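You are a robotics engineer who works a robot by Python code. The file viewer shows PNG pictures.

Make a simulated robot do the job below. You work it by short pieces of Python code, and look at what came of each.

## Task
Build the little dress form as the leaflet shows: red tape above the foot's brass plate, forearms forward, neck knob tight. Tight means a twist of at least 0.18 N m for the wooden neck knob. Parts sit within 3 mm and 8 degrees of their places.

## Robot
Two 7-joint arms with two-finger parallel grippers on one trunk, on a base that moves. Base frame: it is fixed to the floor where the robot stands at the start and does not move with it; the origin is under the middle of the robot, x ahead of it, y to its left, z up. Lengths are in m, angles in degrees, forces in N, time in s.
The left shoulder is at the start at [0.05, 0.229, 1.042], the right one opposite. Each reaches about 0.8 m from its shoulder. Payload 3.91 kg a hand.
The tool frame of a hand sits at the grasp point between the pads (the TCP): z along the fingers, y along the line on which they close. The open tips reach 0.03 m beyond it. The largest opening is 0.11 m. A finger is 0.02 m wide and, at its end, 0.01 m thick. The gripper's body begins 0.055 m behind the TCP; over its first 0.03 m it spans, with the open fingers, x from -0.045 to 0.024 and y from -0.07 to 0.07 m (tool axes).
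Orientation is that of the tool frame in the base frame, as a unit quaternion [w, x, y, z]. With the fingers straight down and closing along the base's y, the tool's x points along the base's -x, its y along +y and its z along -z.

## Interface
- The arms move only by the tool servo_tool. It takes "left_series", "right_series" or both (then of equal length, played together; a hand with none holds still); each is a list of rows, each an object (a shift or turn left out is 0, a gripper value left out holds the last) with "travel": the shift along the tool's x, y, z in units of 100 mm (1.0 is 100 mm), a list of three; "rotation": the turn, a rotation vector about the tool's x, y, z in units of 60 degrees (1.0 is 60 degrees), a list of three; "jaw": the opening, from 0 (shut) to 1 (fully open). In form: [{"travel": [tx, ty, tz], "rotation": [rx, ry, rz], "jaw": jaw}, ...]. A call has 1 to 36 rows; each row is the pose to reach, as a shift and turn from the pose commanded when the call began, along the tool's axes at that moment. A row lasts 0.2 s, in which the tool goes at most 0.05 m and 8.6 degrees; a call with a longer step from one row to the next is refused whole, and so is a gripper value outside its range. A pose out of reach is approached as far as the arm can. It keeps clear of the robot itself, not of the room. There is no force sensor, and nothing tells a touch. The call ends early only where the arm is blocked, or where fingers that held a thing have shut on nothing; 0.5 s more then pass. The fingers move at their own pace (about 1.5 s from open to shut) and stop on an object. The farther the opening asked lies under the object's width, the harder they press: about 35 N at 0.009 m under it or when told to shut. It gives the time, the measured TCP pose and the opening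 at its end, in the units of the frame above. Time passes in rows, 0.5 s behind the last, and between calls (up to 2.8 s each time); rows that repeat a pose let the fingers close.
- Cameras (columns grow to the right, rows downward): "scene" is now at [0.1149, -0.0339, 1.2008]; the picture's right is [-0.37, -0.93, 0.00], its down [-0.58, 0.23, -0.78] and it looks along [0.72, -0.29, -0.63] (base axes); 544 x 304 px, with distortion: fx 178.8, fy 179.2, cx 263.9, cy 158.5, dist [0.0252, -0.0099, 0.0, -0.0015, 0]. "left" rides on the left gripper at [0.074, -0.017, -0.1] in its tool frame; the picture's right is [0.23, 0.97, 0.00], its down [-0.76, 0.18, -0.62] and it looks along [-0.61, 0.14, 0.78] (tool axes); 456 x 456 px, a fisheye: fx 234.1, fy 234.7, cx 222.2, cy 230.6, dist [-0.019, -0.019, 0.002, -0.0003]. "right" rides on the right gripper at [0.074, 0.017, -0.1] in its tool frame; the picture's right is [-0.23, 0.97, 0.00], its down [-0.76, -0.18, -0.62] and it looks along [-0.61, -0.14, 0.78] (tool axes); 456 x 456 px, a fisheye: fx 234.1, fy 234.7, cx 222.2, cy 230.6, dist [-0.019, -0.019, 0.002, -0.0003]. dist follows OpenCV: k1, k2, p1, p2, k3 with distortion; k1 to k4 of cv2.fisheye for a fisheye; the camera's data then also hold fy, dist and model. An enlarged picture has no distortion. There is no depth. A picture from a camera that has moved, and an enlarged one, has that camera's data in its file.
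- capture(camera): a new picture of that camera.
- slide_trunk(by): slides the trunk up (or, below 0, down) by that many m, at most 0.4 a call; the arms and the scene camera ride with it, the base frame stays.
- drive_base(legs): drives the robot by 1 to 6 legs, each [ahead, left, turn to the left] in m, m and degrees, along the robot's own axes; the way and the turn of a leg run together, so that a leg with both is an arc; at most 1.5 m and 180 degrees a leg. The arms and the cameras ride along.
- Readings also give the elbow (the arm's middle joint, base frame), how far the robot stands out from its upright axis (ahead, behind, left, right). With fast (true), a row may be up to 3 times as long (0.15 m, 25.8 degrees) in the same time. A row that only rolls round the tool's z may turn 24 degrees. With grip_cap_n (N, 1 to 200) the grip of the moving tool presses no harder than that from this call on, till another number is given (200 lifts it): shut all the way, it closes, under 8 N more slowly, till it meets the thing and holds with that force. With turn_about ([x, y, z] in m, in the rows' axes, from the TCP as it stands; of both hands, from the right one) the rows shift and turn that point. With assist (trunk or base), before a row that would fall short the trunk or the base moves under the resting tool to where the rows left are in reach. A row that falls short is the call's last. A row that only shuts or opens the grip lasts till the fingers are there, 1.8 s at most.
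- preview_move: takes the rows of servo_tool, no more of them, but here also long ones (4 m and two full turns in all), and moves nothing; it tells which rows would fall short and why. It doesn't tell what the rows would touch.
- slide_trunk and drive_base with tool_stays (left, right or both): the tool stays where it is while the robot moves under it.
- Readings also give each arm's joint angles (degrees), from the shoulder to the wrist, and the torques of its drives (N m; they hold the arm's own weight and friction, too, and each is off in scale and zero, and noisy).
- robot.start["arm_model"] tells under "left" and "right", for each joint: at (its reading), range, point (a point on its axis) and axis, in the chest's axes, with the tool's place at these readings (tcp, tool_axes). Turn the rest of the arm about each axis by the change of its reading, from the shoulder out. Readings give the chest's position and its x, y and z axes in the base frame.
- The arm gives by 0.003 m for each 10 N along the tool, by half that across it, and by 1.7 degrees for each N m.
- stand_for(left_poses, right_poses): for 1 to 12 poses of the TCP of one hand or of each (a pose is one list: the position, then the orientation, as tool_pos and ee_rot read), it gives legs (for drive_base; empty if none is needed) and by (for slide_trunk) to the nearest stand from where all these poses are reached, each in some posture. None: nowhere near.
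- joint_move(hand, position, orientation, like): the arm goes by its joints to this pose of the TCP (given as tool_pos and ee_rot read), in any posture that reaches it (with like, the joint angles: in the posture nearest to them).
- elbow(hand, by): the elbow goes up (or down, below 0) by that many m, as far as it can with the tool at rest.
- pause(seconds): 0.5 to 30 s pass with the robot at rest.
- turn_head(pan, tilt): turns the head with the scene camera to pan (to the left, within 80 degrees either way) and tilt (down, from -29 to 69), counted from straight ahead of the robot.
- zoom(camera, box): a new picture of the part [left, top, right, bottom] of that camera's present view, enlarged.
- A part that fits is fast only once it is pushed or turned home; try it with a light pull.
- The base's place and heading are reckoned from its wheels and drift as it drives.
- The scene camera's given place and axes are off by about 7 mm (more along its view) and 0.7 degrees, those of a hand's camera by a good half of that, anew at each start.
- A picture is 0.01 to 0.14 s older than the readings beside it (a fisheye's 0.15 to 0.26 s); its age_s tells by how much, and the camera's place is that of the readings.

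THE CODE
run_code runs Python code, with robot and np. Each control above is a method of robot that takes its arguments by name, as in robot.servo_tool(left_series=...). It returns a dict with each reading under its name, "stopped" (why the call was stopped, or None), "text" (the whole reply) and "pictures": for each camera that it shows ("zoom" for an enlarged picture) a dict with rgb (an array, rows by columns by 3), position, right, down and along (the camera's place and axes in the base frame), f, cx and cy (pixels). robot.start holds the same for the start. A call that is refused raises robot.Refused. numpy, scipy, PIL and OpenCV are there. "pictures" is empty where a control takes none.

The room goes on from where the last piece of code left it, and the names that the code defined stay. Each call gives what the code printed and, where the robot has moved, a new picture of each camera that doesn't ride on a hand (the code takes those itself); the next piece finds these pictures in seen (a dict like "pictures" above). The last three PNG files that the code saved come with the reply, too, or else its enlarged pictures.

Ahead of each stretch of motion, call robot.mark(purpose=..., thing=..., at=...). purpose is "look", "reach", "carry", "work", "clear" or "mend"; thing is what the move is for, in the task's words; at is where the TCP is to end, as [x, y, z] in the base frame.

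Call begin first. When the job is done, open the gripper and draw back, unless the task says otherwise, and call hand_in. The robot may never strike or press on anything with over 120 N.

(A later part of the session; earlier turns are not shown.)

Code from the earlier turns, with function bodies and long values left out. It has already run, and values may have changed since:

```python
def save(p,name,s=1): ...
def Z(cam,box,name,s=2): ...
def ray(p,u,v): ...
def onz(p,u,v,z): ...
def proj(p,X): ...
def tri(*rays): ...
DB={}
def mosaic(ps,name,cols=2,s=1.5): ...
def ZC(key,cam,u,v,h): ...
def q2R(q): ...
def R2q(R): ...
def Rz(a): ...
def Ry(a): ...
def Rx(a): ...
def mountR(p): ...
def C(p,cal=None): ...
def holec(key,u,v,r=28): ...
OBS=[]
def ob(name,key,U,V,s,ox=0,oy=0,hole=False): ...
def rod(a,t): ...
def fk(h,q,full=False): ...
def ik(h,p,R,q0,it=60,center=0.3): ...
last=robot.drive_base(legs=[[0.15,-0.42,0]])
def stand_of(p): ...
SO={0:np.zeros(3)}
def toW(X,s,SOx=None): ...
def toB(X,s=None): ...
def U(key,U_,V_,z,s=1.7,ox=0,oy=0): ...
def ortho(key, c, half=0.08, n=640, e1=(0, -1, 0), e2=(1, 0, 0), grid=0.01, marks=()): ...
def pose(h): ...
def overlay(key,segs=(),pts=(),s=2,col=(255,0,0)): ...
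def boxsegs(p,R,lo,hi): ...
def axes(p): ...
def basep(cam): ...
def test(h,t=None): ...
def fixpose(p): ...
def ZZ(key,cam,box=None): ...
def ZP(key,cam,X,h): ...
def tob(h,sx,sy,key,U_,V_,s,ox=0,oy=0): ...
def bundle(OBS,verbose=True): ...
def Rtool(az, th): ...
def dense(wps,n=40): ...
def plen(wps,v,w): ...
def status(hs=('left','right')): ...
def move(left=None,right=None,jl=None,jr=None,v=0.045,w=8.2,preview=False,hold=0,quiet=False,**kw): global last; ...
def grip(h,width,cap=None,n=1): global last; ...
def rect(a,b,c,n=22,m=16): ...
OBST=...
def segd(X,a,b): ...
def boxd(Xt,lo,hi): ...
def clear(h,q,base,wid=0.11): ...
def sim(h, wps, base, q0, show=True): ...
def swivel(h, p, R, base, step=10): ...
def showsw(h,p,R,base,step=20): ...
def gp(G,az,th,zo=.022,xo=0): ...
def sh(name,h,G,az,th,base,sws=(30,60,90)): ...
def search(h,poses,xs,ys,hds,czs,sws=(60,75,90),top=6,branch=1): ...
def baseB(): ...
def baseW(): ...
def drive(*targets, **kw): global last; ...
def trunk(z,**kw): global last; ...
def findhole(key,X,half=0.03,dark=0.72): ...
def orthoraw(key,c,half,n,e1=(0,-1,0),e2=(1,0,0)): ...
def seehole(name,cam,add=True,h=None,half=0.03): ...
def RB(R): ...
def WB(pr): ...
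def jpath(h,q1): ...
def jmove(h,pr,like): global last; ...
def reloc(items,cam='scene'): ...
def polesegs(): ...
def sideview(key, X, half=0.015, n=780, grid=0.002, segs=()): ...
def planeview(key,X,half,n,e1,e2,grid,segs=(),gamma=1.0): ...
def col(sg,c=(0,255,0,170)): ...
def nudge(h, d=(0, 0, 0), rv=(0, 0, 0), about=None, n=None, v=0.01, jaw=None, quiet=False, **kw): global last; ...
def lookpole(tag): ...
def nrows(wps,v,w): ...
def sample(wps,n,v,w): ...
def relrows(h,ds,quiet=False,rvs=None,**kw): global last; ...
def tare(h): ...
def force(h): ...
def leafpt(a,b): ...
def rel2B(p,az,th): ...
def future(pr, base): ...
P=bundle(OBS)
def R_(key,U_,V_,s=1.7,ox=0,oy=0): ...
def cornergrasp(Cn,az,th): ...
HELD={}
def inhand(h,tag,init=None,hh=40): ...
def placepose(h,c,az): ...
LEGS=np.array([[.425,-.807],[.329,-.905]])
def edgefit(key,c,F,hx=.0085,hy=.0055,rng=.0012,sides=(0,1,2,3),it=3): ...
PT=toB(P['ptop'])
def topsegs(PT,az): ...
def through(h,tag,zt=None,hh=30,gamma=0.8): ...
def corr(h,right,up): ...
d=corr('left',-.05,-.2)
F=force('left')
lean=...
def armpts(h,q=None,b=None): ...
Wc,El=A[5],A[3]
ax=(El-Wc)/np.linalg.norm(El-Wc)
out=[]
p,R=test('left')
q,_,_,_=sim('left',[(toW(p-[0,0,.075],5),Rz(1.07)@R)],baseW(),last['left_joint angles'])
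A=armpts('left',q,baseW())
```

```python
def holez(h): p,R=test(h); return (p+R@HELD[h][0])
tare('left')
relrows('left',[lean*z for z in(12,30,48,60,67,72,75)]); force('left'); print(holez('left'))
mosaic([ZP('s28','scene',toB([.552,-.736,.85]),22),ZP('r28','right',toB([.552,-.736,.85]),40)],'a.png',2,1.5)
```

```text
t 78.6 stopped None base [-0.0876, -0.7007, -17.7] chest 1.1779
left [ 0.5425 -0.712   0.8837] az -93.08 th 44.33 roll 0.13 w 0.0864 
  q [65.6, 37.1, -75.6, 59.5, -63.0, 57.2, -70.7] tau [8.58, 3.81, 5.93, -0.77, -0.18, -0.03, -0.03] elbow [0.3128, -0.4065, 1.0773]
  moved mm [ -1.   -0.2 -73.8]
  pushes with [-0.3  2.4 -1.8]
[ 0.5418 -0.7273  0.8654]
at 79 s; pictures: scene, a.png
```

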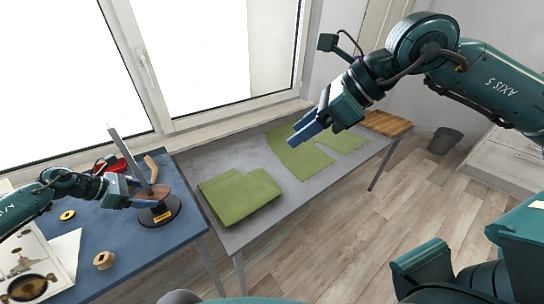

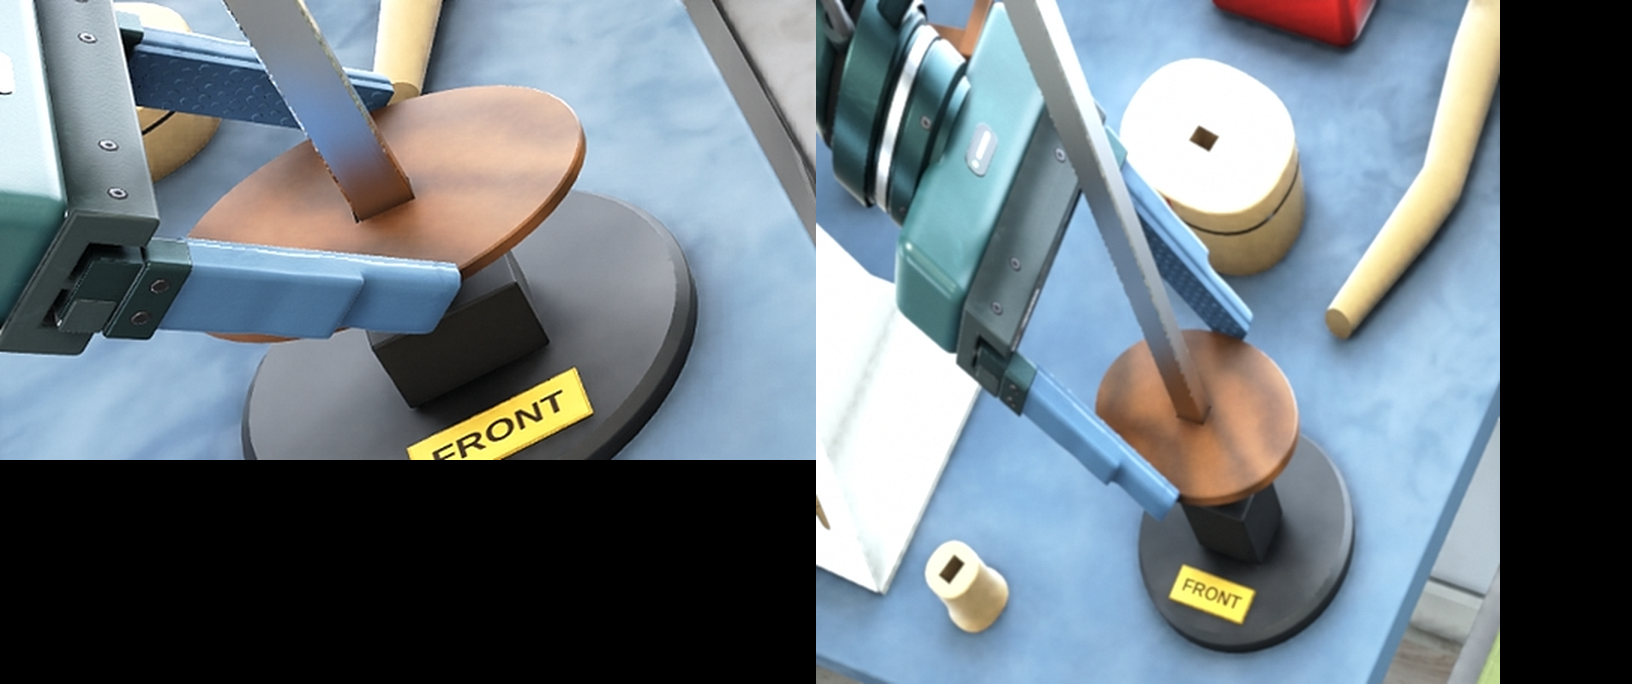

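```python
def BW(pr): s=max(SO); return toW(pr[0],s),Rz(np.degrees(SO[s][2]))@pr[1]
def simB(h,wps,base=None): return sim(h,[BW(w) for w in wps],baseW() if base is None else base,last[h+'_joint angles'])
parkL=rel2B([.37,.24,.0],-60,50)
robot.mark(purpose='clear',thing='brown base plate',at=parkL[0].tolist())
grip('left',0.107)
p,R=test('left'); wl=[(p+[0,.006,.07],R),(p+[-.01,.04,.17],R),(p+[-.07,.11,.27],R),parkL]
simB('left',wl)
Ch=P['hip']*[1,1,0]+Rz(76)@[0,-.0035,0]+[0,0,.788]; gh=cornergrasp(Ch,76,45)
for base in([.13,-.47,10,1.18],[.12,-.48,5,1.18],[.12,-.48,15,1.18]):
    print(base,np.linalg.norm(LEGS-base[:2],axis=1).min())
    q,_,_,_=sim('right',[(np.array([.55,-.87,1.1]),gh[1]),(gh[0]+[0,-.06,.2],gh[1]),(gh[0]+[0,0,.06],gh[1]),gh],base,last['right_joint angles'])
    sim('right',[(gh[0]+[0,0,.1],gh[1]),cornergrasp([.68,-.72,1.17],85,45),cornergrasp([.553,-.736,1.16],88,45),cornergrasp([.553,-.736,.874],88,45)],base,q)
```

```text
t 79.2 stopped None base [-0.0876, -0.7007, -17.7] chest 1.1778
left [ 0.5432 -0.7112  0.8827] az -93.08 th 44.59 roll 0.01 w 0.1067 
  q [65.6, 37.2, -75.7, 59.4, -63.1, 57.3, -70.7] tau [9.24, 3.21, 6.46, 0.52, 0.07, -0.22, 0.06] elbow [0.3116, -0.4052, 1.077]
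left err 0.0000 margin 19 clear 0.023 ('fore', 'leaf', 0) end 0.248 ('body', 'pole') q [ 97.  81. -66. 125. -62.  75. -12.] elbow [ 0.1836 -0.2394  1.1937]
[0.13, -0.47, 10, 1.18] 0.44787721531687685
right err 0.0000 margin 13 clear 0.038 ('fore', 'pole', 20) end 0.038 ('fore', 'pole') q [ 57.  45. -75.  56. -56.  52. -81.] elbow [ 0.449  -0.8567  1.0585]
right err 0.0000 margin 22 clear 0.020 ('cam', 'pole', 21) end 0.021 ('cam', 'pole') q [ 60.  89. -86. 103. -46.  53. -90.] elbow [ 0.2972 -0.9872  1.1672]
[0.12, -0.48, 5, 1.18] 0.44716216297893546
right err 0.0000 margin 14 clear 0.025 ('fore', 'pole', 19) end 0.025 ('fore', 'pole') q [ 61.  33. -75.  44. -58.  57. -83.] elbow [ 0.4409 -0.8341  1.0516]
right err 0.0000 margin 23 clear 0.020 ('cam', 'pole', 21) end 0.021 ('cam', 'pole') q [ 61.  78. -83.  99. -51.  56. -84.] elbow [ 0.2891 -0.9957  1.142 ]
[0.12, -0.48, 15, 1.18] 0.44716216297893546
right err 0.0000 margin 13 clear 0.031 ('body', 'pole', 1) end 0.043 ('fore', 'pole') q [ 55.  52. -75.  59. -53.  49. -80.] elbow [ 0.4549 -0.8664  1.0656]
right err 0.0000 margin 22 clear 0.020 ('cam', 'pole', 21) end 0.021 ('cam', 'pole') q [ 60.  94. -89. 105. -43.  50. -92.] elbow [ 0.306  -0.9889  1.1816]
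at 79 s; pictures: scene
```

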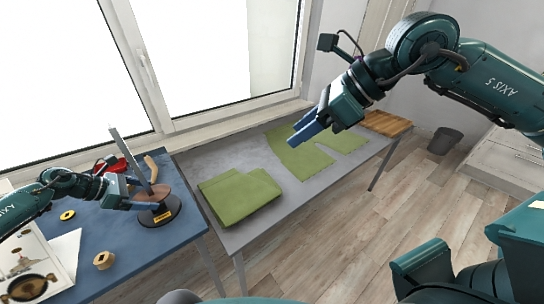

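```python
bH=[.125,-.47,15,1.18]
f=future((np.array([.66,-.80,1.2]),gh[1]),bH); simB('right',[f])
if move(left=wl,right=[f],jr=0.107,v=0.04):
    ZP('s29','scene',toB([.552,-.736,.85]),22)
    robot.mark(purpose='reach',thing='hip slice',at=gh[0].tolist())
    drive((-.01,-.52,-3),bH[:3]); status(['right'])
    reloc(['hip','neck','uhip','waist'])
    mosaic([ZZ('r29','right'),DB['s29']],'a.png',2,1.5)
```

```text
right err 0.0000 margin 15 clear 0.487 ('body', 'pole', 0) end 0.567 ('upper', 'table') q [ 97.  83. -68.  80. -54.  94. -53.] elbow [-0.1308 -1.2597  1.1916]
t 82.5 stopped None base [-0.0876, -0.7007, -17.7] chest 1.1805
left [ 0.3392 -0.5838  1.1774] az -77.80 th 49.94 roll 0.09 w 0.1067 
  q [93.6, 81.6, -62.8, 125.1, -62.7, 75.1, -11.3] tau [3.57, -0.32, 6.11, -3.45, -0.15, -0.82, 0.03] elbow [0.183, -0.2256, 1.1914]
right [ 0.1862 -1.2657  1.1978] az 43.27 th 44.91 roll -0.17 w 0.1073 
  q [95.5, 83.1, -67.2, 79.9, -54.5, 94.0, -53.5] tau [5.12, -1.65, 4.14, 0.45, 0.4, -0.7, 0.01] elbow [-0.1524, -1.2396, 1.1917]
[[ 0.032  0.205 13.634]
 [ 0.14   0.036 18.   ]] None -> [ 0.1252 -0.4749 14.6658  1.1795]
t 86.2 stopped None base [0.1153, -0.4609, 13.6] chest 1.1795
right [ 0.6476 -0.8007  1.1986] az 74.77 th 44.92 roll -0.07 w 0.1073 
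  q [95.5, 83.1, -67.2, 80.0, -54.5, 94.0, -53.4] tau [4.67, -1.74, 4.17, 0.17, 0.45, -0.59, -0.05] elbow [0.347, -0.9566, 1.1924]
s_hip_33 [ 0.7421 -0.6342  0.8134] d [-0.0009 -0.0032] az 75.3 [10.9 16.9]
s_neck_34 [ 0.4579 -0.564   0.8053] d [-0.0009 -0.0034] az 160.5 [10.8 16.8]
s_uhip_35 [0.8594 0.1918 0.8155] d [-0.0017 -0.0035] az 54.6 [11.  17.1]
s_waist_36 [0.5224 0.0218 0.8274] d [-0.0015 -0.0032] az 158.2 [10.9 17. ]
stand [-0.002  -0.0132  0.0178] [ 0.1262 -0.4711 14.6223  1.1795]
at 86 s; pictures: scene, a.png
```

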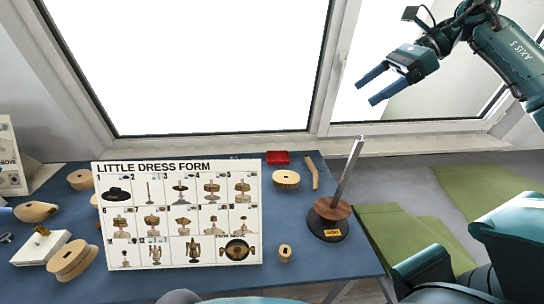

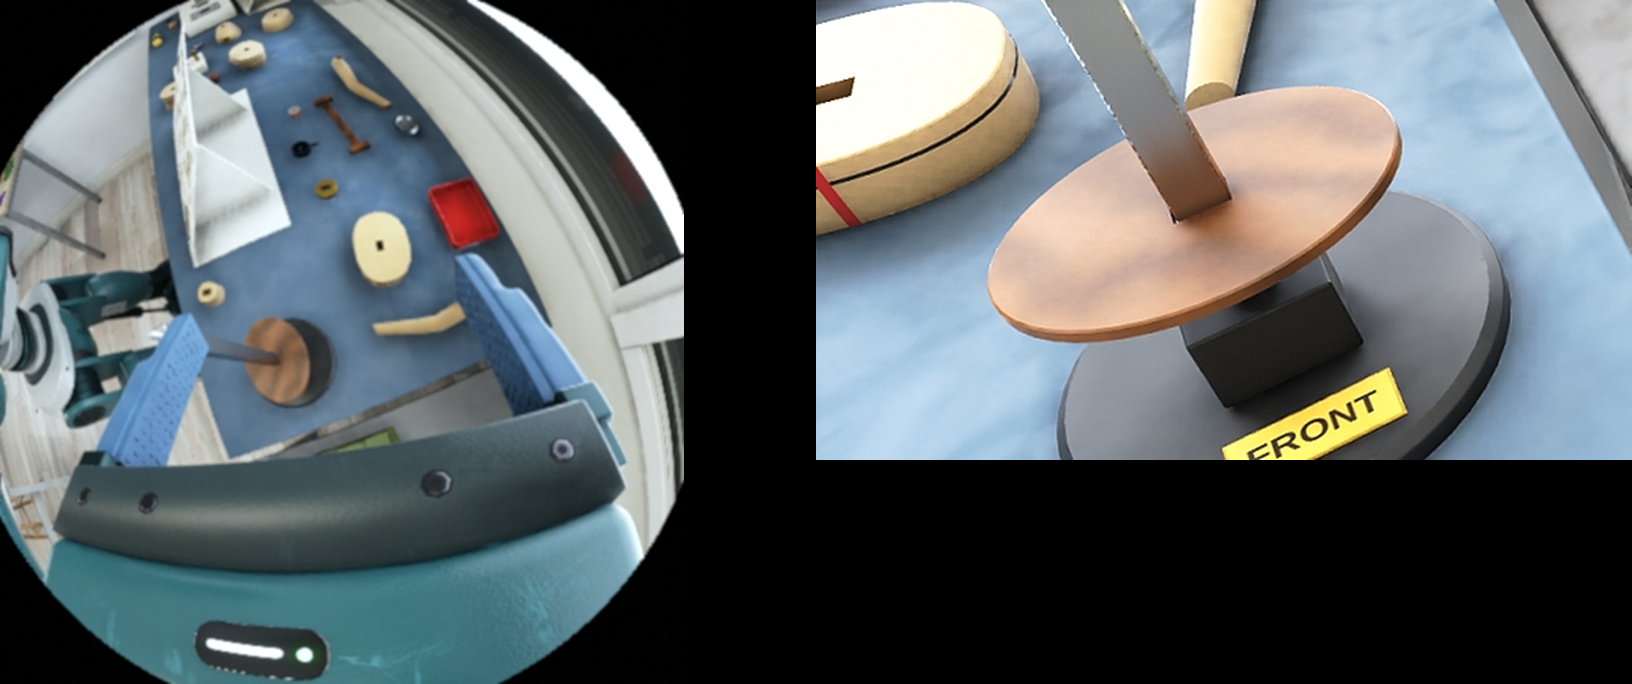

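```python
k,f=seehole('hip','right'); X=f[0]; az=75.2
Tg,Rg=cornergrasp(X*[1,1,0]+Rz(az)@[0,-.0035,0]+[0,0,.787],az,45)
wp=[(Tg+[-.005,-.06,.2],Rg),(Tg+[0,0,.05],Rg)]
q,e,m,c=simB('right',wp+[(Tg,Rg)])
robot.mark(purpose='reach',thing='hip slice',at=Tg.tolist())
if c[0]>0.025:
    move(right=wp,v=0.04); print(clear('right',last['right_joint angles'],baseW()))
    k,f=seehole('hip','right',h=45); ZP('r30w','right',f[0],100)
    mosaic([ZZ('r30','right'),ortho('r30w',f[0],.065,456,-Rz(f[1])[:,1],Rz(f[1])[:,0])],'a.png',2,1.7)
```

```text
r_hip_37 [ 0.7425 -0.6328  0.8134] d [0.0005 0.0014] az 74.7 [10.9 16.8]
right err 0.0000 margin 25 clear 0.042 ('fore', 'pole', 12) end 0.042 ('fore', 'pole') q [ 55.  52. -75.  60. -53.  50. -81.] elbow [ 0.4557 -0.8634  1.0652]
t 89.6 stopped None base [0.1158, -0.4607, 13.6] chest 1.1797
right [ 0.743  -0.6498  0.8639] az 75.19 th 44.99 roll -0.15 w 0.1073 
  q [61.4, 57.1, -79.0, 67.0, -53.1, 50.7, -75.2] tau [8.26, 4.26, 4.33, 1.13, 0.4, -0.34, -0.04] elbow [0.439, -0.8742, 1.0963]
(np.float64(0.05108119950769986), 'fore', 'pole')
r_hip_38 [ 0.7407 -0.6358  0.8134] d [-0.0013 -0.0016] az 75.9 [10.5 17.1]
at 90 s; pictures: scene, a.png
```

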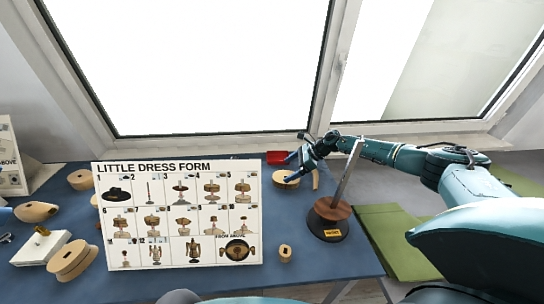

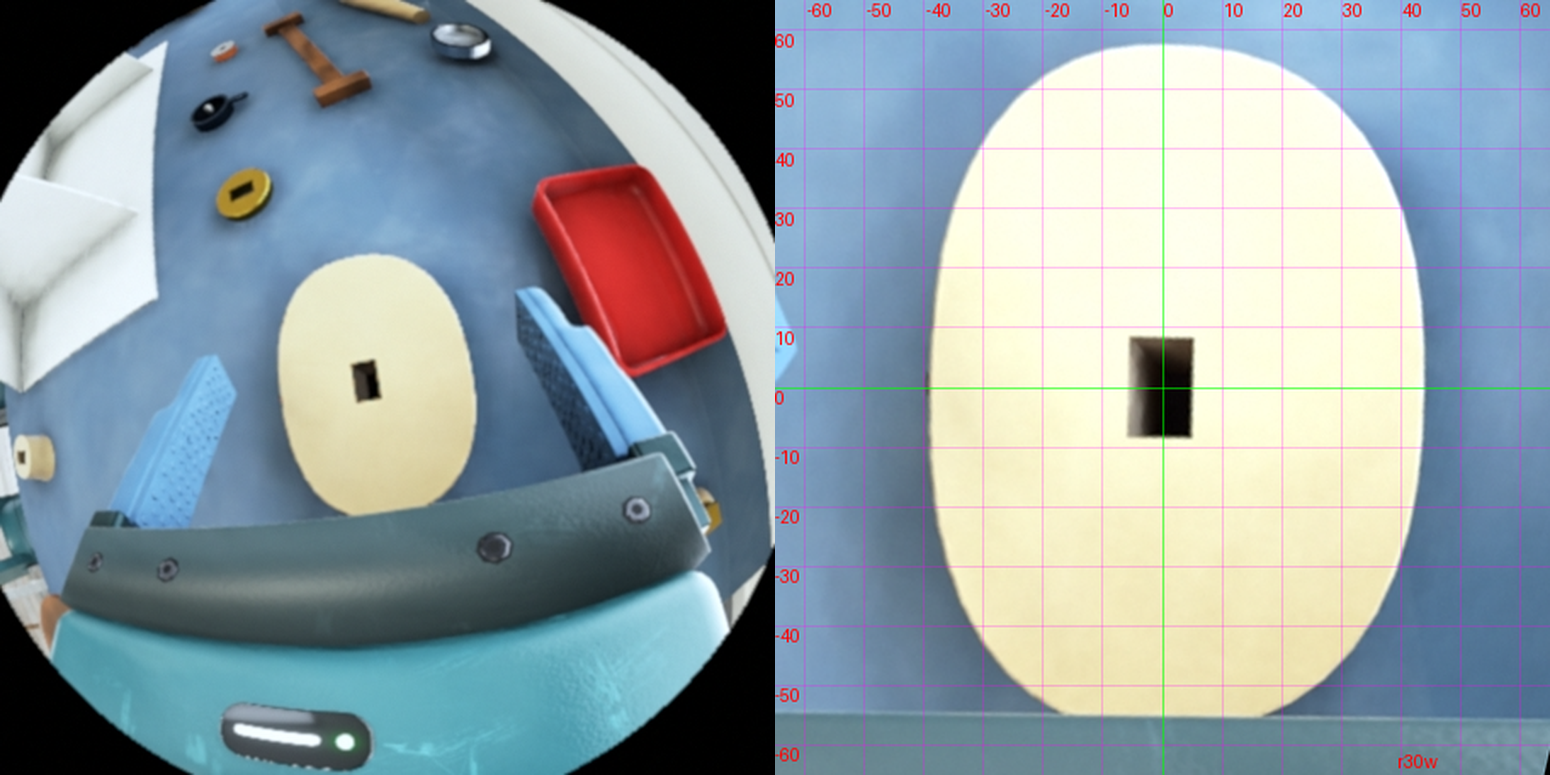

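```python
OBS[:]=[o for o in OBS if o[1] not in('r_hip_37','r_hip_38')]
def finegrasp(h,k,f,az0,lat,zc,th,along=0.0):
    az=f[1]+180*round((az0-f[1])/180); c,F,sz,res=edgefit(k,f[0],Rz(az),rng=.002,it=4); az=np.degrees(np.arctan2(F[1,0],F[0,0])); print('hole',c,az,sz,res)
    return cornergrasp(c*[1,1,0]+F@[along,lat,0]+[0,0,zc],az,th),(c,F)
(Tg,Rg),cF=finegrasp('right',k,f,75,-.003,.787,45)
move(right=[(Tg,Rg)],v=0.02)
k0=inhand('right','hip0',cF); ZZ('r31','right')
grip('right',0.0,cap=25)
k1=inhand('right','hip1'); ZZ('r32','right')
mosaic([DB['r31'],DB[k0],DB['r32'],DB[k1]],'a.png',2,1.5)
```

```text
hole [ 0.7405 -0.6358  0.8134] 74.6356102488166 [16.9156 10.7927] 0.01405393615142029
t 90.8 stopped None base [0.1158, -0.4607, 13.6] chest 1.1797
right [ 0.7397 -0.6484  0.8152] az 74.79 th 44.87 roll -0.21 w 0.1073 
  q [55.9, 53.3, -77.7, 61.3, -51.0, 48.3, -81.2] tau [8.32, 4.77, 3.87, 1.06, 0.36, -0.28, 0.0] elbow [0.4424, -0.8609, 1.0734]
r_in_hip0 tool mm [ 8.42 -1.01 11.03] shift [ 1.36 -1.56  0.  ] turn 0.15 size [16.55 10.34] res 0.008 up [0. 0. 1.]
t 92.2 stopped None base [0.1158, -0.4607, 13.6] chest 1.1797
right [ 0.7393 -0.6483  0.8161] az 74.58 th 44.79 roll 0.28 w 0.0818 
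  q [55.6, 53.7, -77.6, 62.1, -51.2, 47.4, -81.1] tau [8.48, 4.78, 3.75, 1.36, 0.33, -0.18, 0.02] elbow [0.4401, -0.8596, 1.0711]
r_in_hip1 tool mm [ 8.56 -2.35 11.18] shift [0.2  1.34 0.  ] turn -0.04 size [16.87 10.87] res 0.003 up [-0.0087  0.0011  1.    ]
at 92 s; pictures: scene, a.png
```

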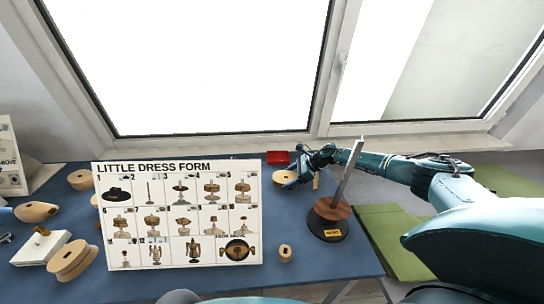

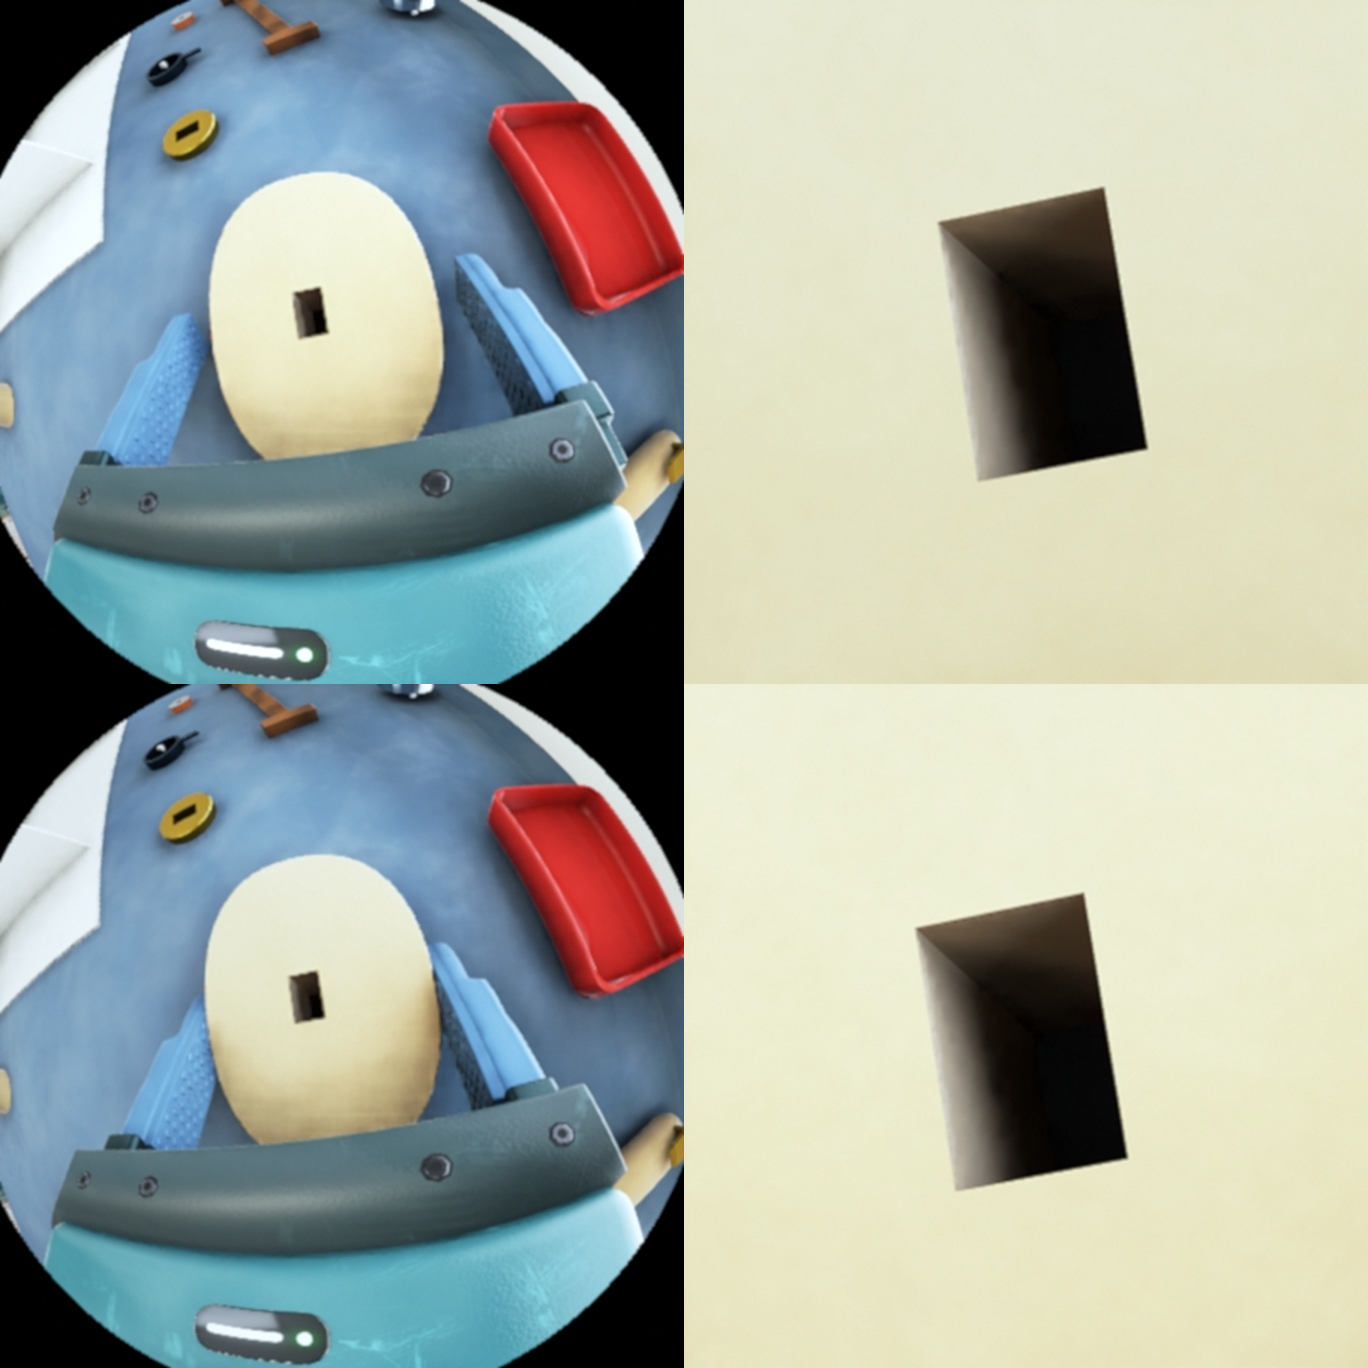

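```python
def level(h,z):
    p,R=test(h); c=p+R@HELD[h][0]; F=R@HELD[h][1]; c[2]=z; return c,Rz(np.degrees(np.arctan2(F[1,0],F[0,0])))
inhand('right','hip2',level('right',.8134))
PT=toB(P['ptop']); azP=87.8-np.degrees(SO[max(SO)][2])
ZP('s32t','scene',PT,12); ZP('l32t','left',PT,25)
wp=[(Tg+[0,0,.1],Rg),placepose('right',PT+[.13,.02,.06],azP-4),placepose('right',PT+[.06,0,.075],azP),placepose('right',PT+[0,0,.065],azP),placepose('right',PT+[0,0,.052],azP)]
q,e,m,c=simB('right',wp+[placepose('right',PT-[0,0,.22],azP)]); r=move(right=wp+[placepose('right',PT-[0,0,.22],azP)],preview=True)
def through(h,tag,T=0.006,zt=None,hh=30,gamma=0.7):
    p,R=test(h); c=p+R@HELD[h][0]; F=R@HELD[h][1]; zt=zt or PT[2]
    k=h[0]+'_th_'+tag; ZP(k,h,c,hh)
    X=c-F[:,2]*(c[2]-zt)/F[2,2]
    sg=boxsegs(X,F,[-.008,-.005,-1e-6],[.008,.005,0]); a=np.linspace(0,2*np.pi,17)
    ring=[X+F@[.002*np.cos(t),.002*np.sin(t),.0135] for t in a]; sg+=col(list(zip(ring[:-1],ring[1:])))
    sg+=col(boxsegs(c,F,[-.0085,-.0055,-T],[.0085,.0055,0]),(0,255,255,140))
    print('hole top',c,'gap %.1f mm'%((c[2]-zt-T)*1000),'az %.2f'%np.degrees(np.arctan2(F[1,0],F[0,0])),'up',F[:,2])
    return [planeview(k,X,.013,780,-F[:,1],F[:,0],.001,gamma=gamma),planeview(k,X,.013,780,-F[:,1],F[:,0],.001,sg,gamma=gamma)]
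if 'every' in r['text']:
    robot.mark(purpose='carry',thing='hip slice',at=placepose('right',PT-[0,0,.216],azP)[0].tolist())
    move(right=wp,v=0.04); inhand('right','hip3')
    mosaic(through('right','h1',.033)+[sideview('s32t',PT,.02,grid=.004,segs=topsegs(PT,azP)),sideview('l32t',PT,.02,grid=.004,segs=topsegs(PT,azP))],'a.png',2,1)
```

```text
r_in_hip2 tool mm [ 8.08 -2.39 11.97] shift [0.22 0.03 0.  ] turn 0.09 size [17.01 10.64] res 0.007 up [0. 0. 1.]
right err 0.0000 margin 22 clear 0.022 ('cam', 'pole', 20) end 0.023 ('cam', 'pole') q [ 60.  94. -90. 104. -41.  50. -95.] elbow [ 0.3082 -0.9815  1.1816]
20 rows: every row is in reach
t 95.7 stopped None base [0.1158, -0.4607, 13.6] chest 1.1797
right [ 0.5447 -0.7467  1.1699] az 86.68 th 45.04 roll 0.06 w 0.0818 
  q [91.3, 96.6, -67.7, 106.2, -44.5, 88.2, -54.7] tau [2.75, -0.59, 4.07, -1.12, 0.46, -0.75, -0.11] elbow [0.2771, -0.9749, 1.1917]
r_in_hip3 tool mm [ 8.11 -2.56 12.01] shift [ 0.05  0.17 -0.  ] turn 0.03 size [17.   10.92] res 0.006 up [0.0042 0.004  1.    ]
hole top [ 0.543  -0.7323  1.1671] gap 19.4 mm az 86.76 up [0.0042 0.004  1.    ]
at 96 s; pictures: scene, a.png
```

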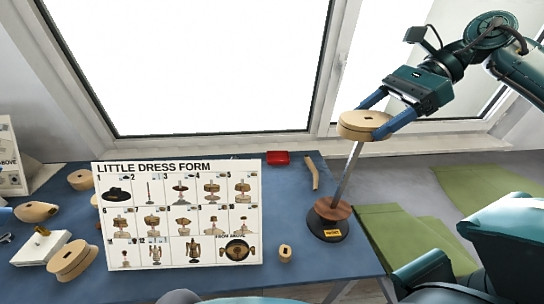

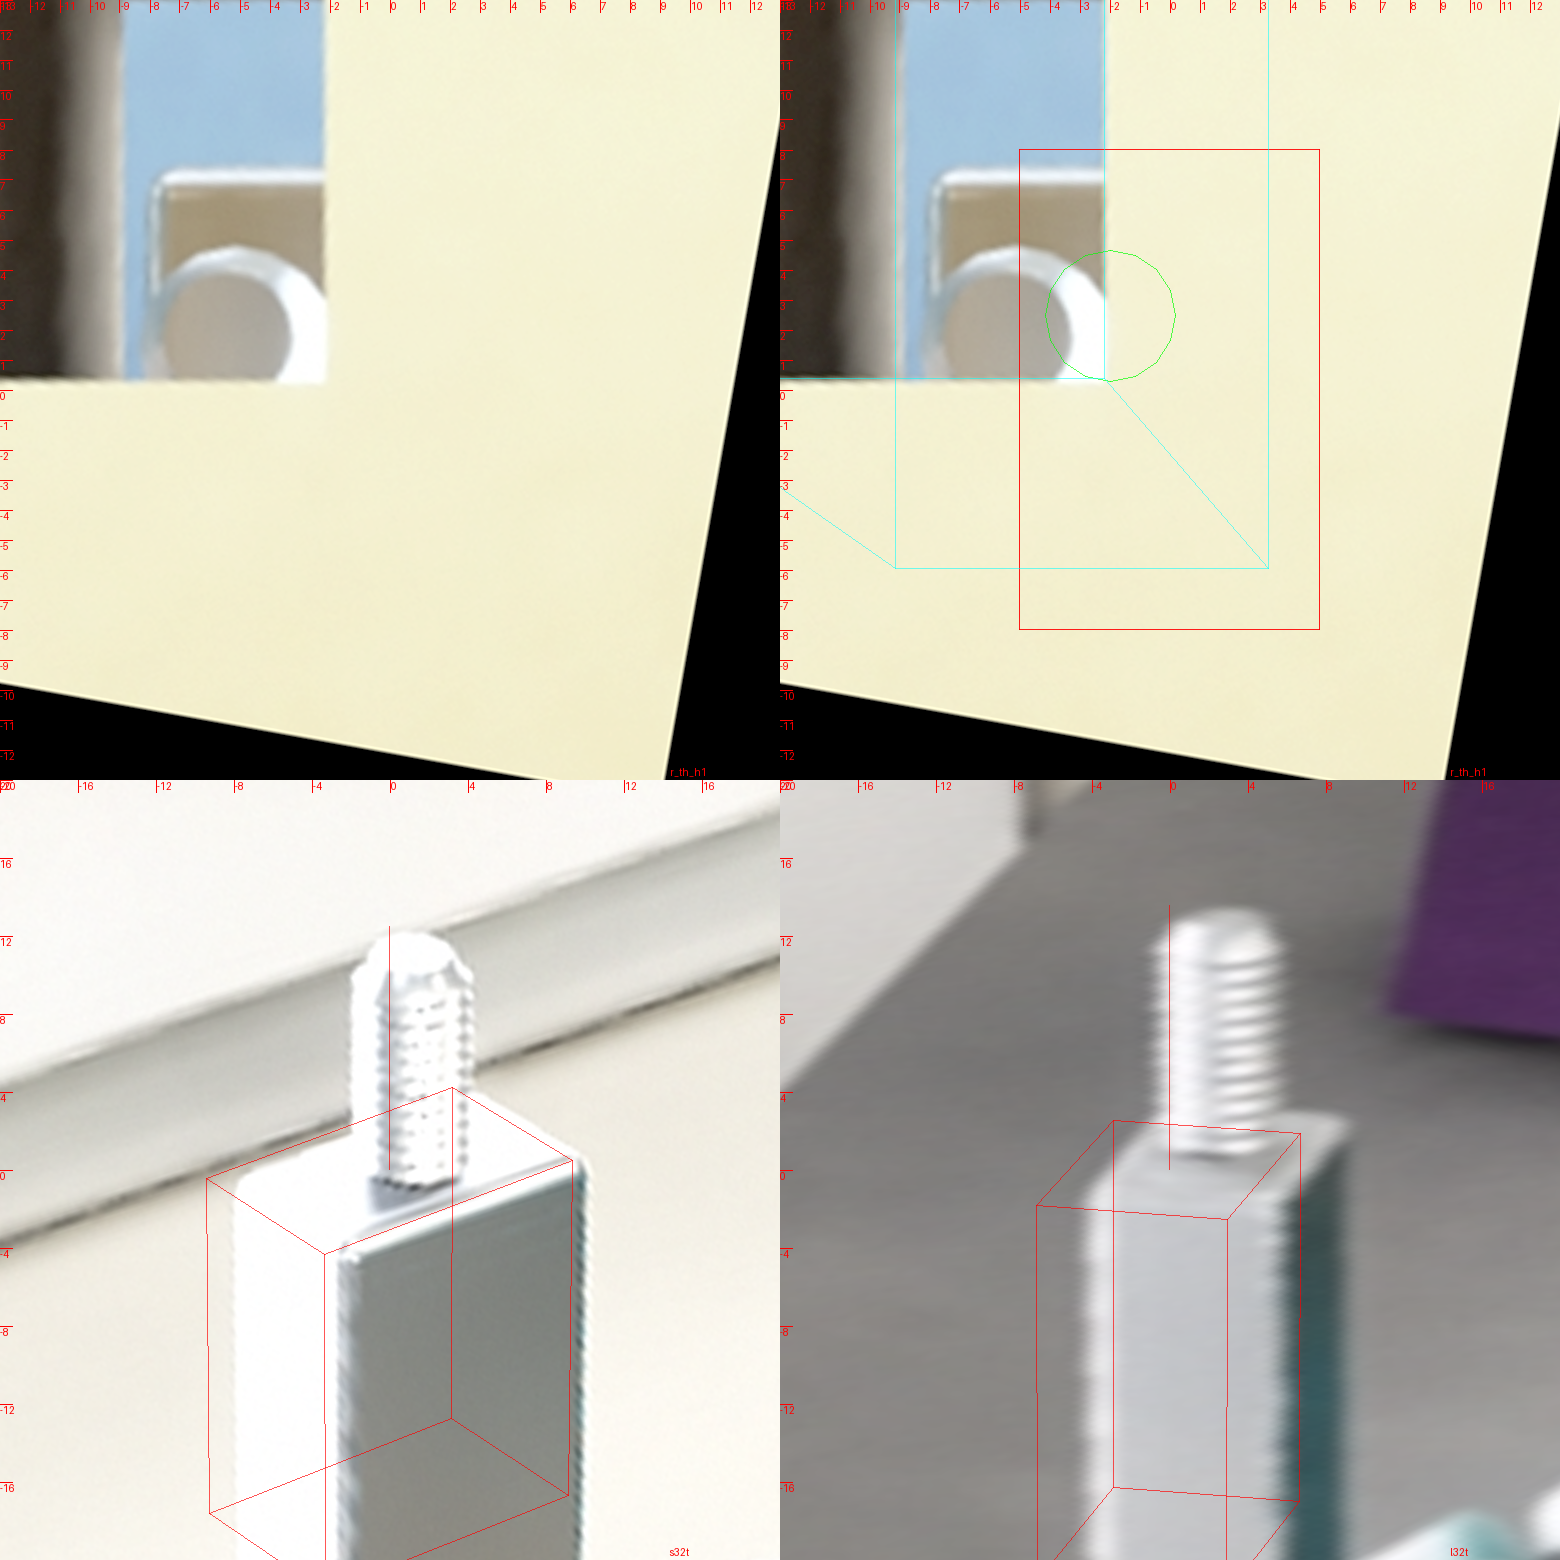

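```python
def through(h,tag,T=0.006,zt=None,hh=30,gamma=0.7):
    p,R=test(h); c=p+R@HELD[h][0]; F=R@HELD[h][1]; zt=zt or PT[2]
    k=h[0]+'_th_'+tag; ZP(k,h,c,hh)
    X=c-F[:,2]*(c[2]-zt)/F[2,2]
    sg=boxsegs(X,F,[-.008,-.005,-1e-6],[.008,.005,0]); a=np.linspace(0,2*np.pi,17)
    ring=[X+F@[.002*np.cos(t),.002*np.sin(t),.0135] for t in a]; sg+=col(list(zip(ring[:-1],ring[1:])))
    sg+=col(boxsegs(c,F,[-.0085,-.0055,-T],[.0085,.0055,0]),(0,255,255,140))
    print('hole top',c,'gap %.1f mm'%((c[2]-zt-T)*1000),'az %.2f'%np.degrees(np.arctan2(F[1,0],F[0,0])),'up',F[:,2])
    Xc=X+F[:,0]*.004
    return [planeview(k,Xc,.013,780,-F[:,1],F[:,0],.001,gamma=gamma),planeview(k,Xc,.013,780,-F[:,1],F[:,0],.001,sg,gamma=gamma)]
d=corr('right',-3.3,-.6)
relrows('right',[d+[0,0,-z] for z in(3,9,14,16,16.2)]); tare('right')
mosaic(through('right','h2',.033),'a.png',2,1)
```

```text
t 96.8 stopped None base [0.1158, -0.4607, 13.6] chest 1.1797
right [ 0.5421 -0.7466  1.1543] az 86.64 th 45.06 roll -0.04 w 0.0818 
  q [89.8, 98.5, -69.4, 108.0, -44.6, 85.7, -56.9] tau [2.79, 0.24, 4.47, -0.77, 0.57, -0.68, -0.08] elbow [0.267, -0.9784, 1.187]
  moved mm [ -2.6   0.  -15.6]
hole top [ 0.5404 -0.7323  1.1515] gap 3.8 mm az 86.72 up [0.0058 0.0043 1.    ]
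at 97 s; pictures: scene, a.png
```

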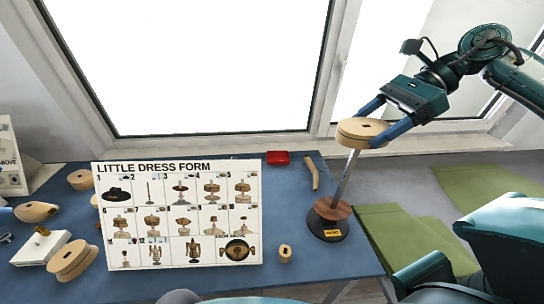

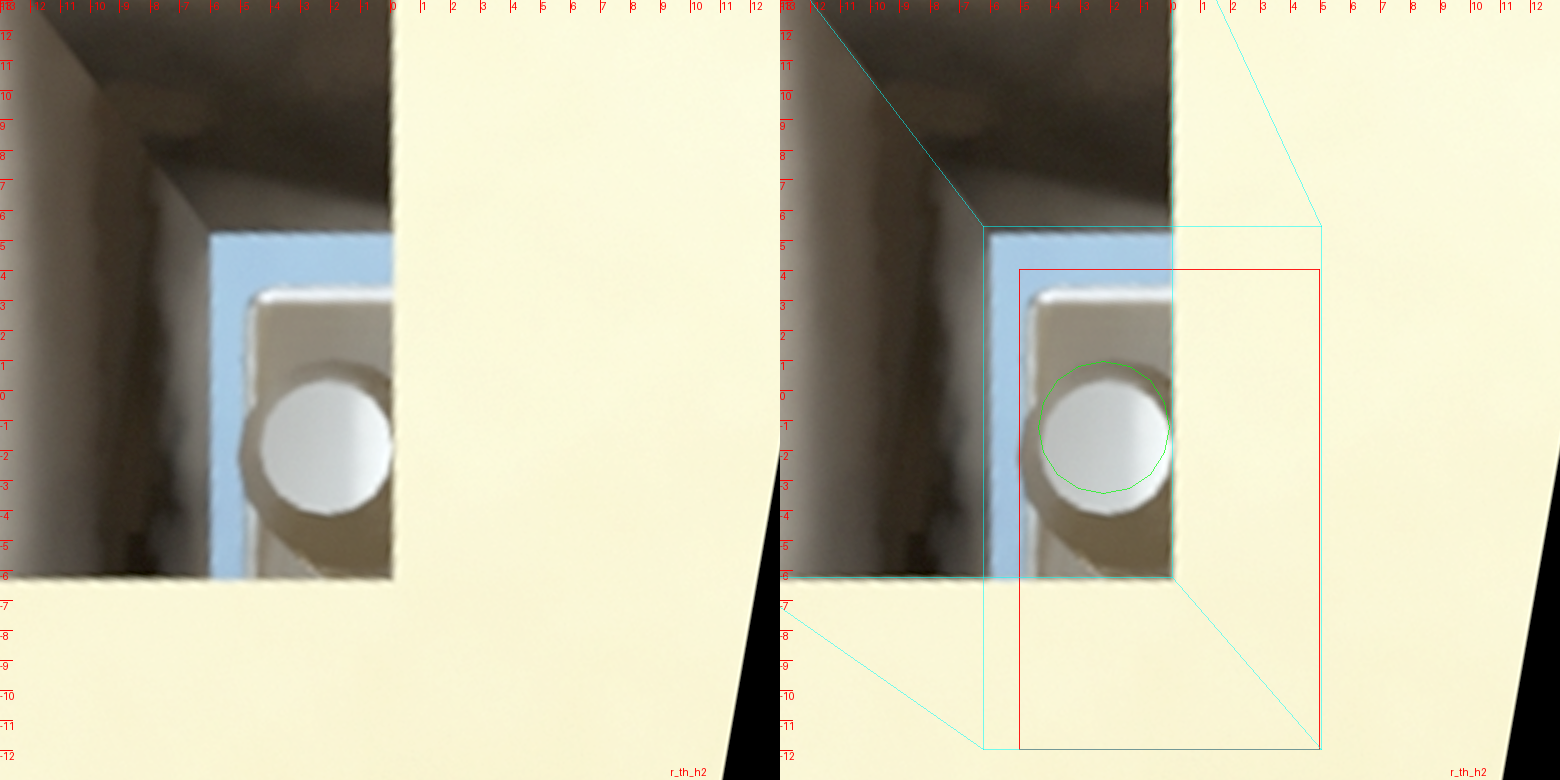

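```python
def slide_down(h,ztop,over=2.5,vmax=25):
    c=holez(h); L=(c[2]-ztop)*1000; tgt=toB(P['socket']); dl=(tgt-c)[:2]*1000; print('travel',L,'lateral to socket axis',dl)
    dl=np.clip(dl,-3,3)*min(1,L/290)
    zs=[];z=0;stp=10
    while z<L-14: z=min(z+stp,L-13); zs.append(z); stp=min(vmax,stp+10,max(8,(L-z)*.55))
    zs+=[L-6,L-1.5,L+over]
    relrows(h,[np.r_[dl*min(1,z/L),-z] for z in zs]); force(h); print('hole top',holez(h))
d=corr('right',0,-.5)
relrows('right',[d+[0,0,-z] for z in(2,5,10,16)]); F=force('right'); print(holez('right'))
if abs(F[2])<2.5 and holez('right')[2]<1.138:
    slide_down('right',.8657+.034)
mosaic([ZP('r33z','right',holez('right'),70),ZP('s33','scene',toB([.552,-.736,.87]),28)],'a.png',2,1.5)
```

```text
t 98.0 stopped None base [0.1158, -0.4607, 13.6] chest 1.1797
right [ 0.5424 -0.7468  1.1382] az 86.68 th 45.03 roll -0.06 w 0.0818 
  q [88.4, 99.5, -71.3, 108.9, -44.9, 83.5, -59.4] tau [2.76, 0.5, 4.56, -0.83, 0.54, -0.61, -0.07] elbow [0.2656, -0.9775, 1.1897]
  moved mm [  0.3  -0.2 -16.1]
  pushes with [-0.3 -0.6  0.2]
[ 0.5407 -0.7324  1.1354]
travel 235.7208902623479 lateral to socket axis [-0.1915  0.7292]
t 101.0 stopped None base [0.1158, -0.4607, 13.6] chest 1.1775
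right [ 0.5421 -0.7469  0.9026] az 86.79 th 44.96 roll 0.04 w 0.0818 
  q [70.5, 95.0, -99.1, 105.1, -43.1, 51.0, -92.6] tau [2.21, 2.84, 3.12, -0.16, 0.17, -0.28, -0.14] elbow [0.2872, -0.973, 1.1777]
  moved mm [  -0.3   -0.1 -235.6]
  pushes with [-3.6 -3.1  0.7]
hole top [ 0.5404 -0.7325  0.8998]
at 101 s; pictures: scene, a.png
```

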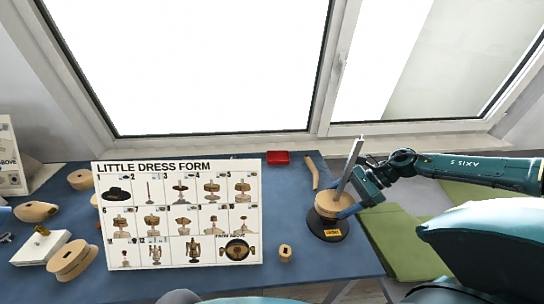

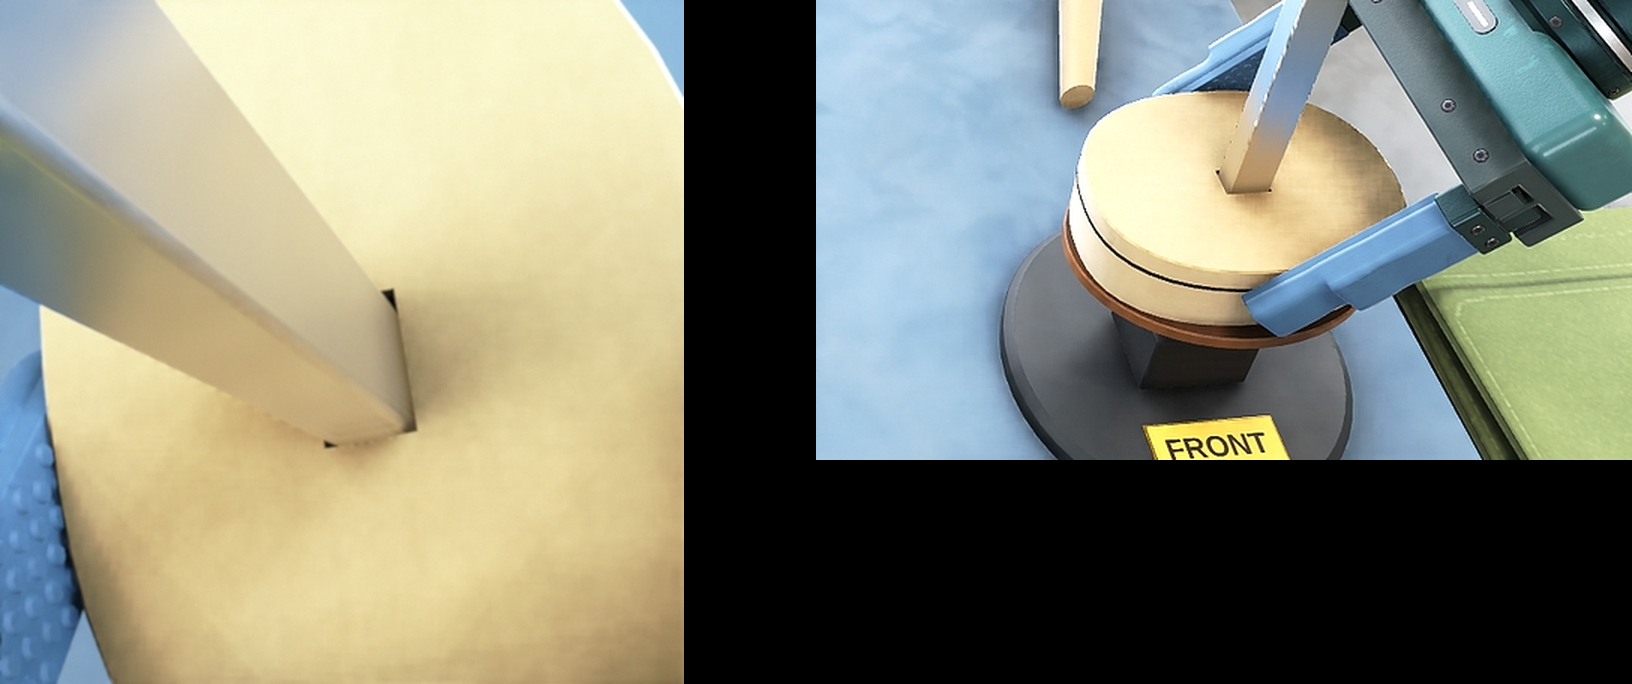

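```python
robot.mark(purpose='clear',thing='hip slice',at=[.5,-.82,1.2])
grip('right',0.107)
print('wall',U('t1',303,505,0,1.6),U('t1',430,298,0,1.6),U('t1',548,122,0,1.6),'leg',U('t1',282,515,0,1.6),U('t1',513,124,0,1.6),'corner',U('t1',497,597,.78,1.6))
gu=cornergrasp(P['uhip']*[1,1,0]+[0,0,.785],55,45)
search('right',[gu],[.16],[.15,.22,.3,.38],[10,25,40],[1.18],sws=(60,75),top=12)
```

```text
t 101.7 stopped None base [0.1158, -0.4607, 13.6] chest 1.1773
right [ 0.5426 -0.7465  0.8998] az 86.83 th 44.95 roll 0.06 w 0.1069 
  q [70.4, 94.9, -99.3, 105.0, -43.0, 50.7, -92.9] tau [3.07, 4.07, 4.04, 0.73, 0.4, -0.04, -0.04] elbow [0.2878, -0.9755, 1.1787]
wall [ 0.4408  0.896  -0.    ] [-0.1405  0.8809  0.    ] [-0.4313  0.897   0.    ] leg [0.4949 0.8356 0.    ] [-0.4101  0.8179  0.    ] corner [0.4475 0.8518 0.78  ]
24
     (0.16, 0.3, 10, 1.18)
     (75, [56.0, 33.0, -67.0, 50.0, -79.0, 39.0, -51.0], 0.04, ('body', 'table'))
24
     (0.16, 0.38, 25, 1.18)
     (75, [24.0, 58.0, -30.0, 65.0, -79.0, 44.0, -56.0], 0.04, ('body', 'table'))
24
     (0.16, 0.38, 10, 1.18)
     (75, [54.0, 39.0, -61.0, 46.0, -72.0, 45.0, -63.0], 0.04, ('body', 'table'))
24
     (0.16, 0.38, 40, 1.18)
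     (75, [-21.0, 57.0, 19.0, 74.0, -80.0, 46.0, -58.0], 0.04, ('body', 'table'))
23
     (0.16, 0.3, 40, 1.18)
     (60, [-9.0, 49.0, 14.0, 81.0, -101.0, 49.0, -43.0], 0.038, ('fore', 'leaf'))
20
     (0.16, 0.3, 25, 1.18)
     (60, [25.0, 47.0, -24.0, 70.0, -100.0, 47.0, -42.0], 0.033, ('fore', 'leaf'))
15
     (0.16, 0.22, 10, 1.18)
     (60, [53.0, 22.0, -56.0, 48.0, -98.0, 41.0, -41.0], 0.025, ('fore', 'leaf'))
7
     (0.16, 0.15, 10, 1.18)
     (60, [57.0, 13.0, -61.0, 41.0, -100.0, 38.0, -36.0], 0.011, ('fore', 'leaf'))
-3
     (0.16, 0.22, 25, 1.18)
     (60, [33.0, 42.0, -36.0, 70.0, -108.0, 43.0, -30.0], -0.005, ('fore', 'leaf'))
-5
     (0.16, 0.22, 40, 1.18)
     (60, [1.0, 49.0, -1.0, 83.0, -111.0, 45.0, -28.0], -0.008, ('fore', 'leaf'))
-19
     (0.16, 0.15, 25, 1.18)
     (60, [41.0, 36.0, -46.0, 66.0, -114.0, 40.0, -20.0], -0.031, ('fore', 'leaf'))
-24
     (0.16, 0.15, 40, 1.18)
     (60, [13.0, 48.0, -16.0, 82.0, -119.0, 42.0, -16.0], -0.04, ('fore', 'leaf'))
at 102 s; pictures: scene
```

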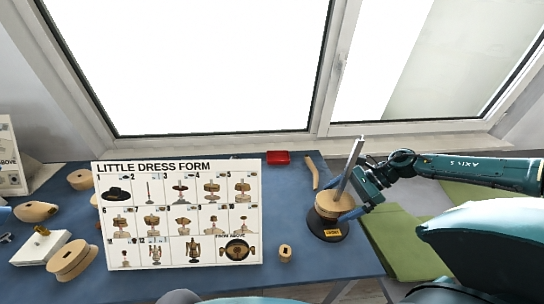

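```python
OBST['wall']=rect([-.6,.87,.7],[1.0,.87,.7],[-.6,.87,1.5],40,20)
bU=[.16,.27,12,1.18]
f=future((gu[0]*[1,1,0]+[-.1,-.08,1.2],gu[1]),bU)
p,R=test('right'); wr=[(p+[0,-.03,.05],R),(p+[0,-.05,.2],R),(p+[.05,-.02,.3],R),f]
simB('right',wr)
if move(right=wr,v=0.042):
    ZP('s34','scene',toB([.552,-.736,.87]),24)
    robot.mark(purpose='reach',thing='upper hip slice',at=gu[0].tolist())
    last=robot.elbow(hand='left',by=-0.16); print(last['text'])
    last=robot.elbow(hand='right',by=-0.07); status(); print(last['stands out'])
mosaic([DB['s34']],'a.png',1,1.5)
```

```text
right err 0.0000 margin 19 clear 0.031 ('cam', 'pole', 0) end 0.100 ('fore', 'pole') q [ 90.  63. -62.  94. -79.  74. -10.] elbow [ 0.4503 -0.9011  1.1877]
t 105.1 stopped None base [0.1158, -0.4607, 13.6] chest 1.1789
right [ 0.7088 -0.6104  1.1978] az 56.65 th 45.18 roll 0.34 w 0.1069 
  q [97.6, 64.8, -71.9, 94.5, -75.9, 70.6, -11.3] tau [7.29, -0.84, 4.83, -1.11, 0.16, -0.77, -0.1] elbow [0.4298, -0.9023, 1.207]
t: 107.4
left_tool_pos: [0.4211, -0.1401, 1.1777]
left_ee_rot: [0.134, 0.865, -0.368, 0.314]
left_grip_width: 0.1067
left_joint angles: [48.9, 44.9, 2.3, 125.1, -82.4, 113.9, 0.6]
left_joint torques: [5.93, 6.52, 3.68, -1.48, -0.24, -0.9, 0.08]
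left_elbow: [0.2348, 0.0295, 1.0532]
right_tool_pos: [0.7084, -0.6106, 1.1985]
right_ee_rot: [-0.178, 0.813, 0.439, 0.337]
right_grip_width: 0.1069
right_joint angles: [97.5, 64.9, -71.9, 94.6, -75.9, 70.5, -11.4]
right_joint torques: [7.34, -0.93, 4.73, -0.68, 0.09, -0.9, -0.03]
right_elbow: [0.4285, -0.9001, 1.2085]
trunk travel left (down, up): [-0.4, 0.103]
robot x, y, heading: [0.1158, -0.4607, 13.6]
stands out: [0.601, 0.295, 0.521, 0.566]
chest position: [0.1201, -0.4591, 1.1809]
chest axes: [[0.9718, 0.2356, 0.0002], [-0.2356, 0.9718, -0.0001], [-0.0002, 0.0001, 1.0]]
head pan, tilt: [-21.7, 39.0]
t 108.8 stopped None base [0.1158, -0.4607, 13.6] chest 1.1809
left [ 0.4217 -0.1395  1.1777] az -46.25 th 50.03 roll 0.05 w 0.1067 
  q [49.0, 44.7, 2.3, 125.1, -82.5, 114.2, 0.6] tau [5.27, 6.41, 3.96, -1.33, -0.34, -0.89, 0.02] elbow [0.2359, 0.0289, 1.0512]
right [ 0.7091 -0.6116  1.1972] az 56.66 th 45.17 roll 0.33 w 0.1069 
  q [72.8, 55.9, -35.9, 94.6, -90.2, 85.8, -9.5] tau [8.36, 2.52, 3.7, 1.01, 0.05, -0.9, -0.02] elbow [0.4572, -0.8706, 1.1405]
[0.601, 0.295, 0.52, 0.551]
at 109 s; pictures: scene, a.png
```

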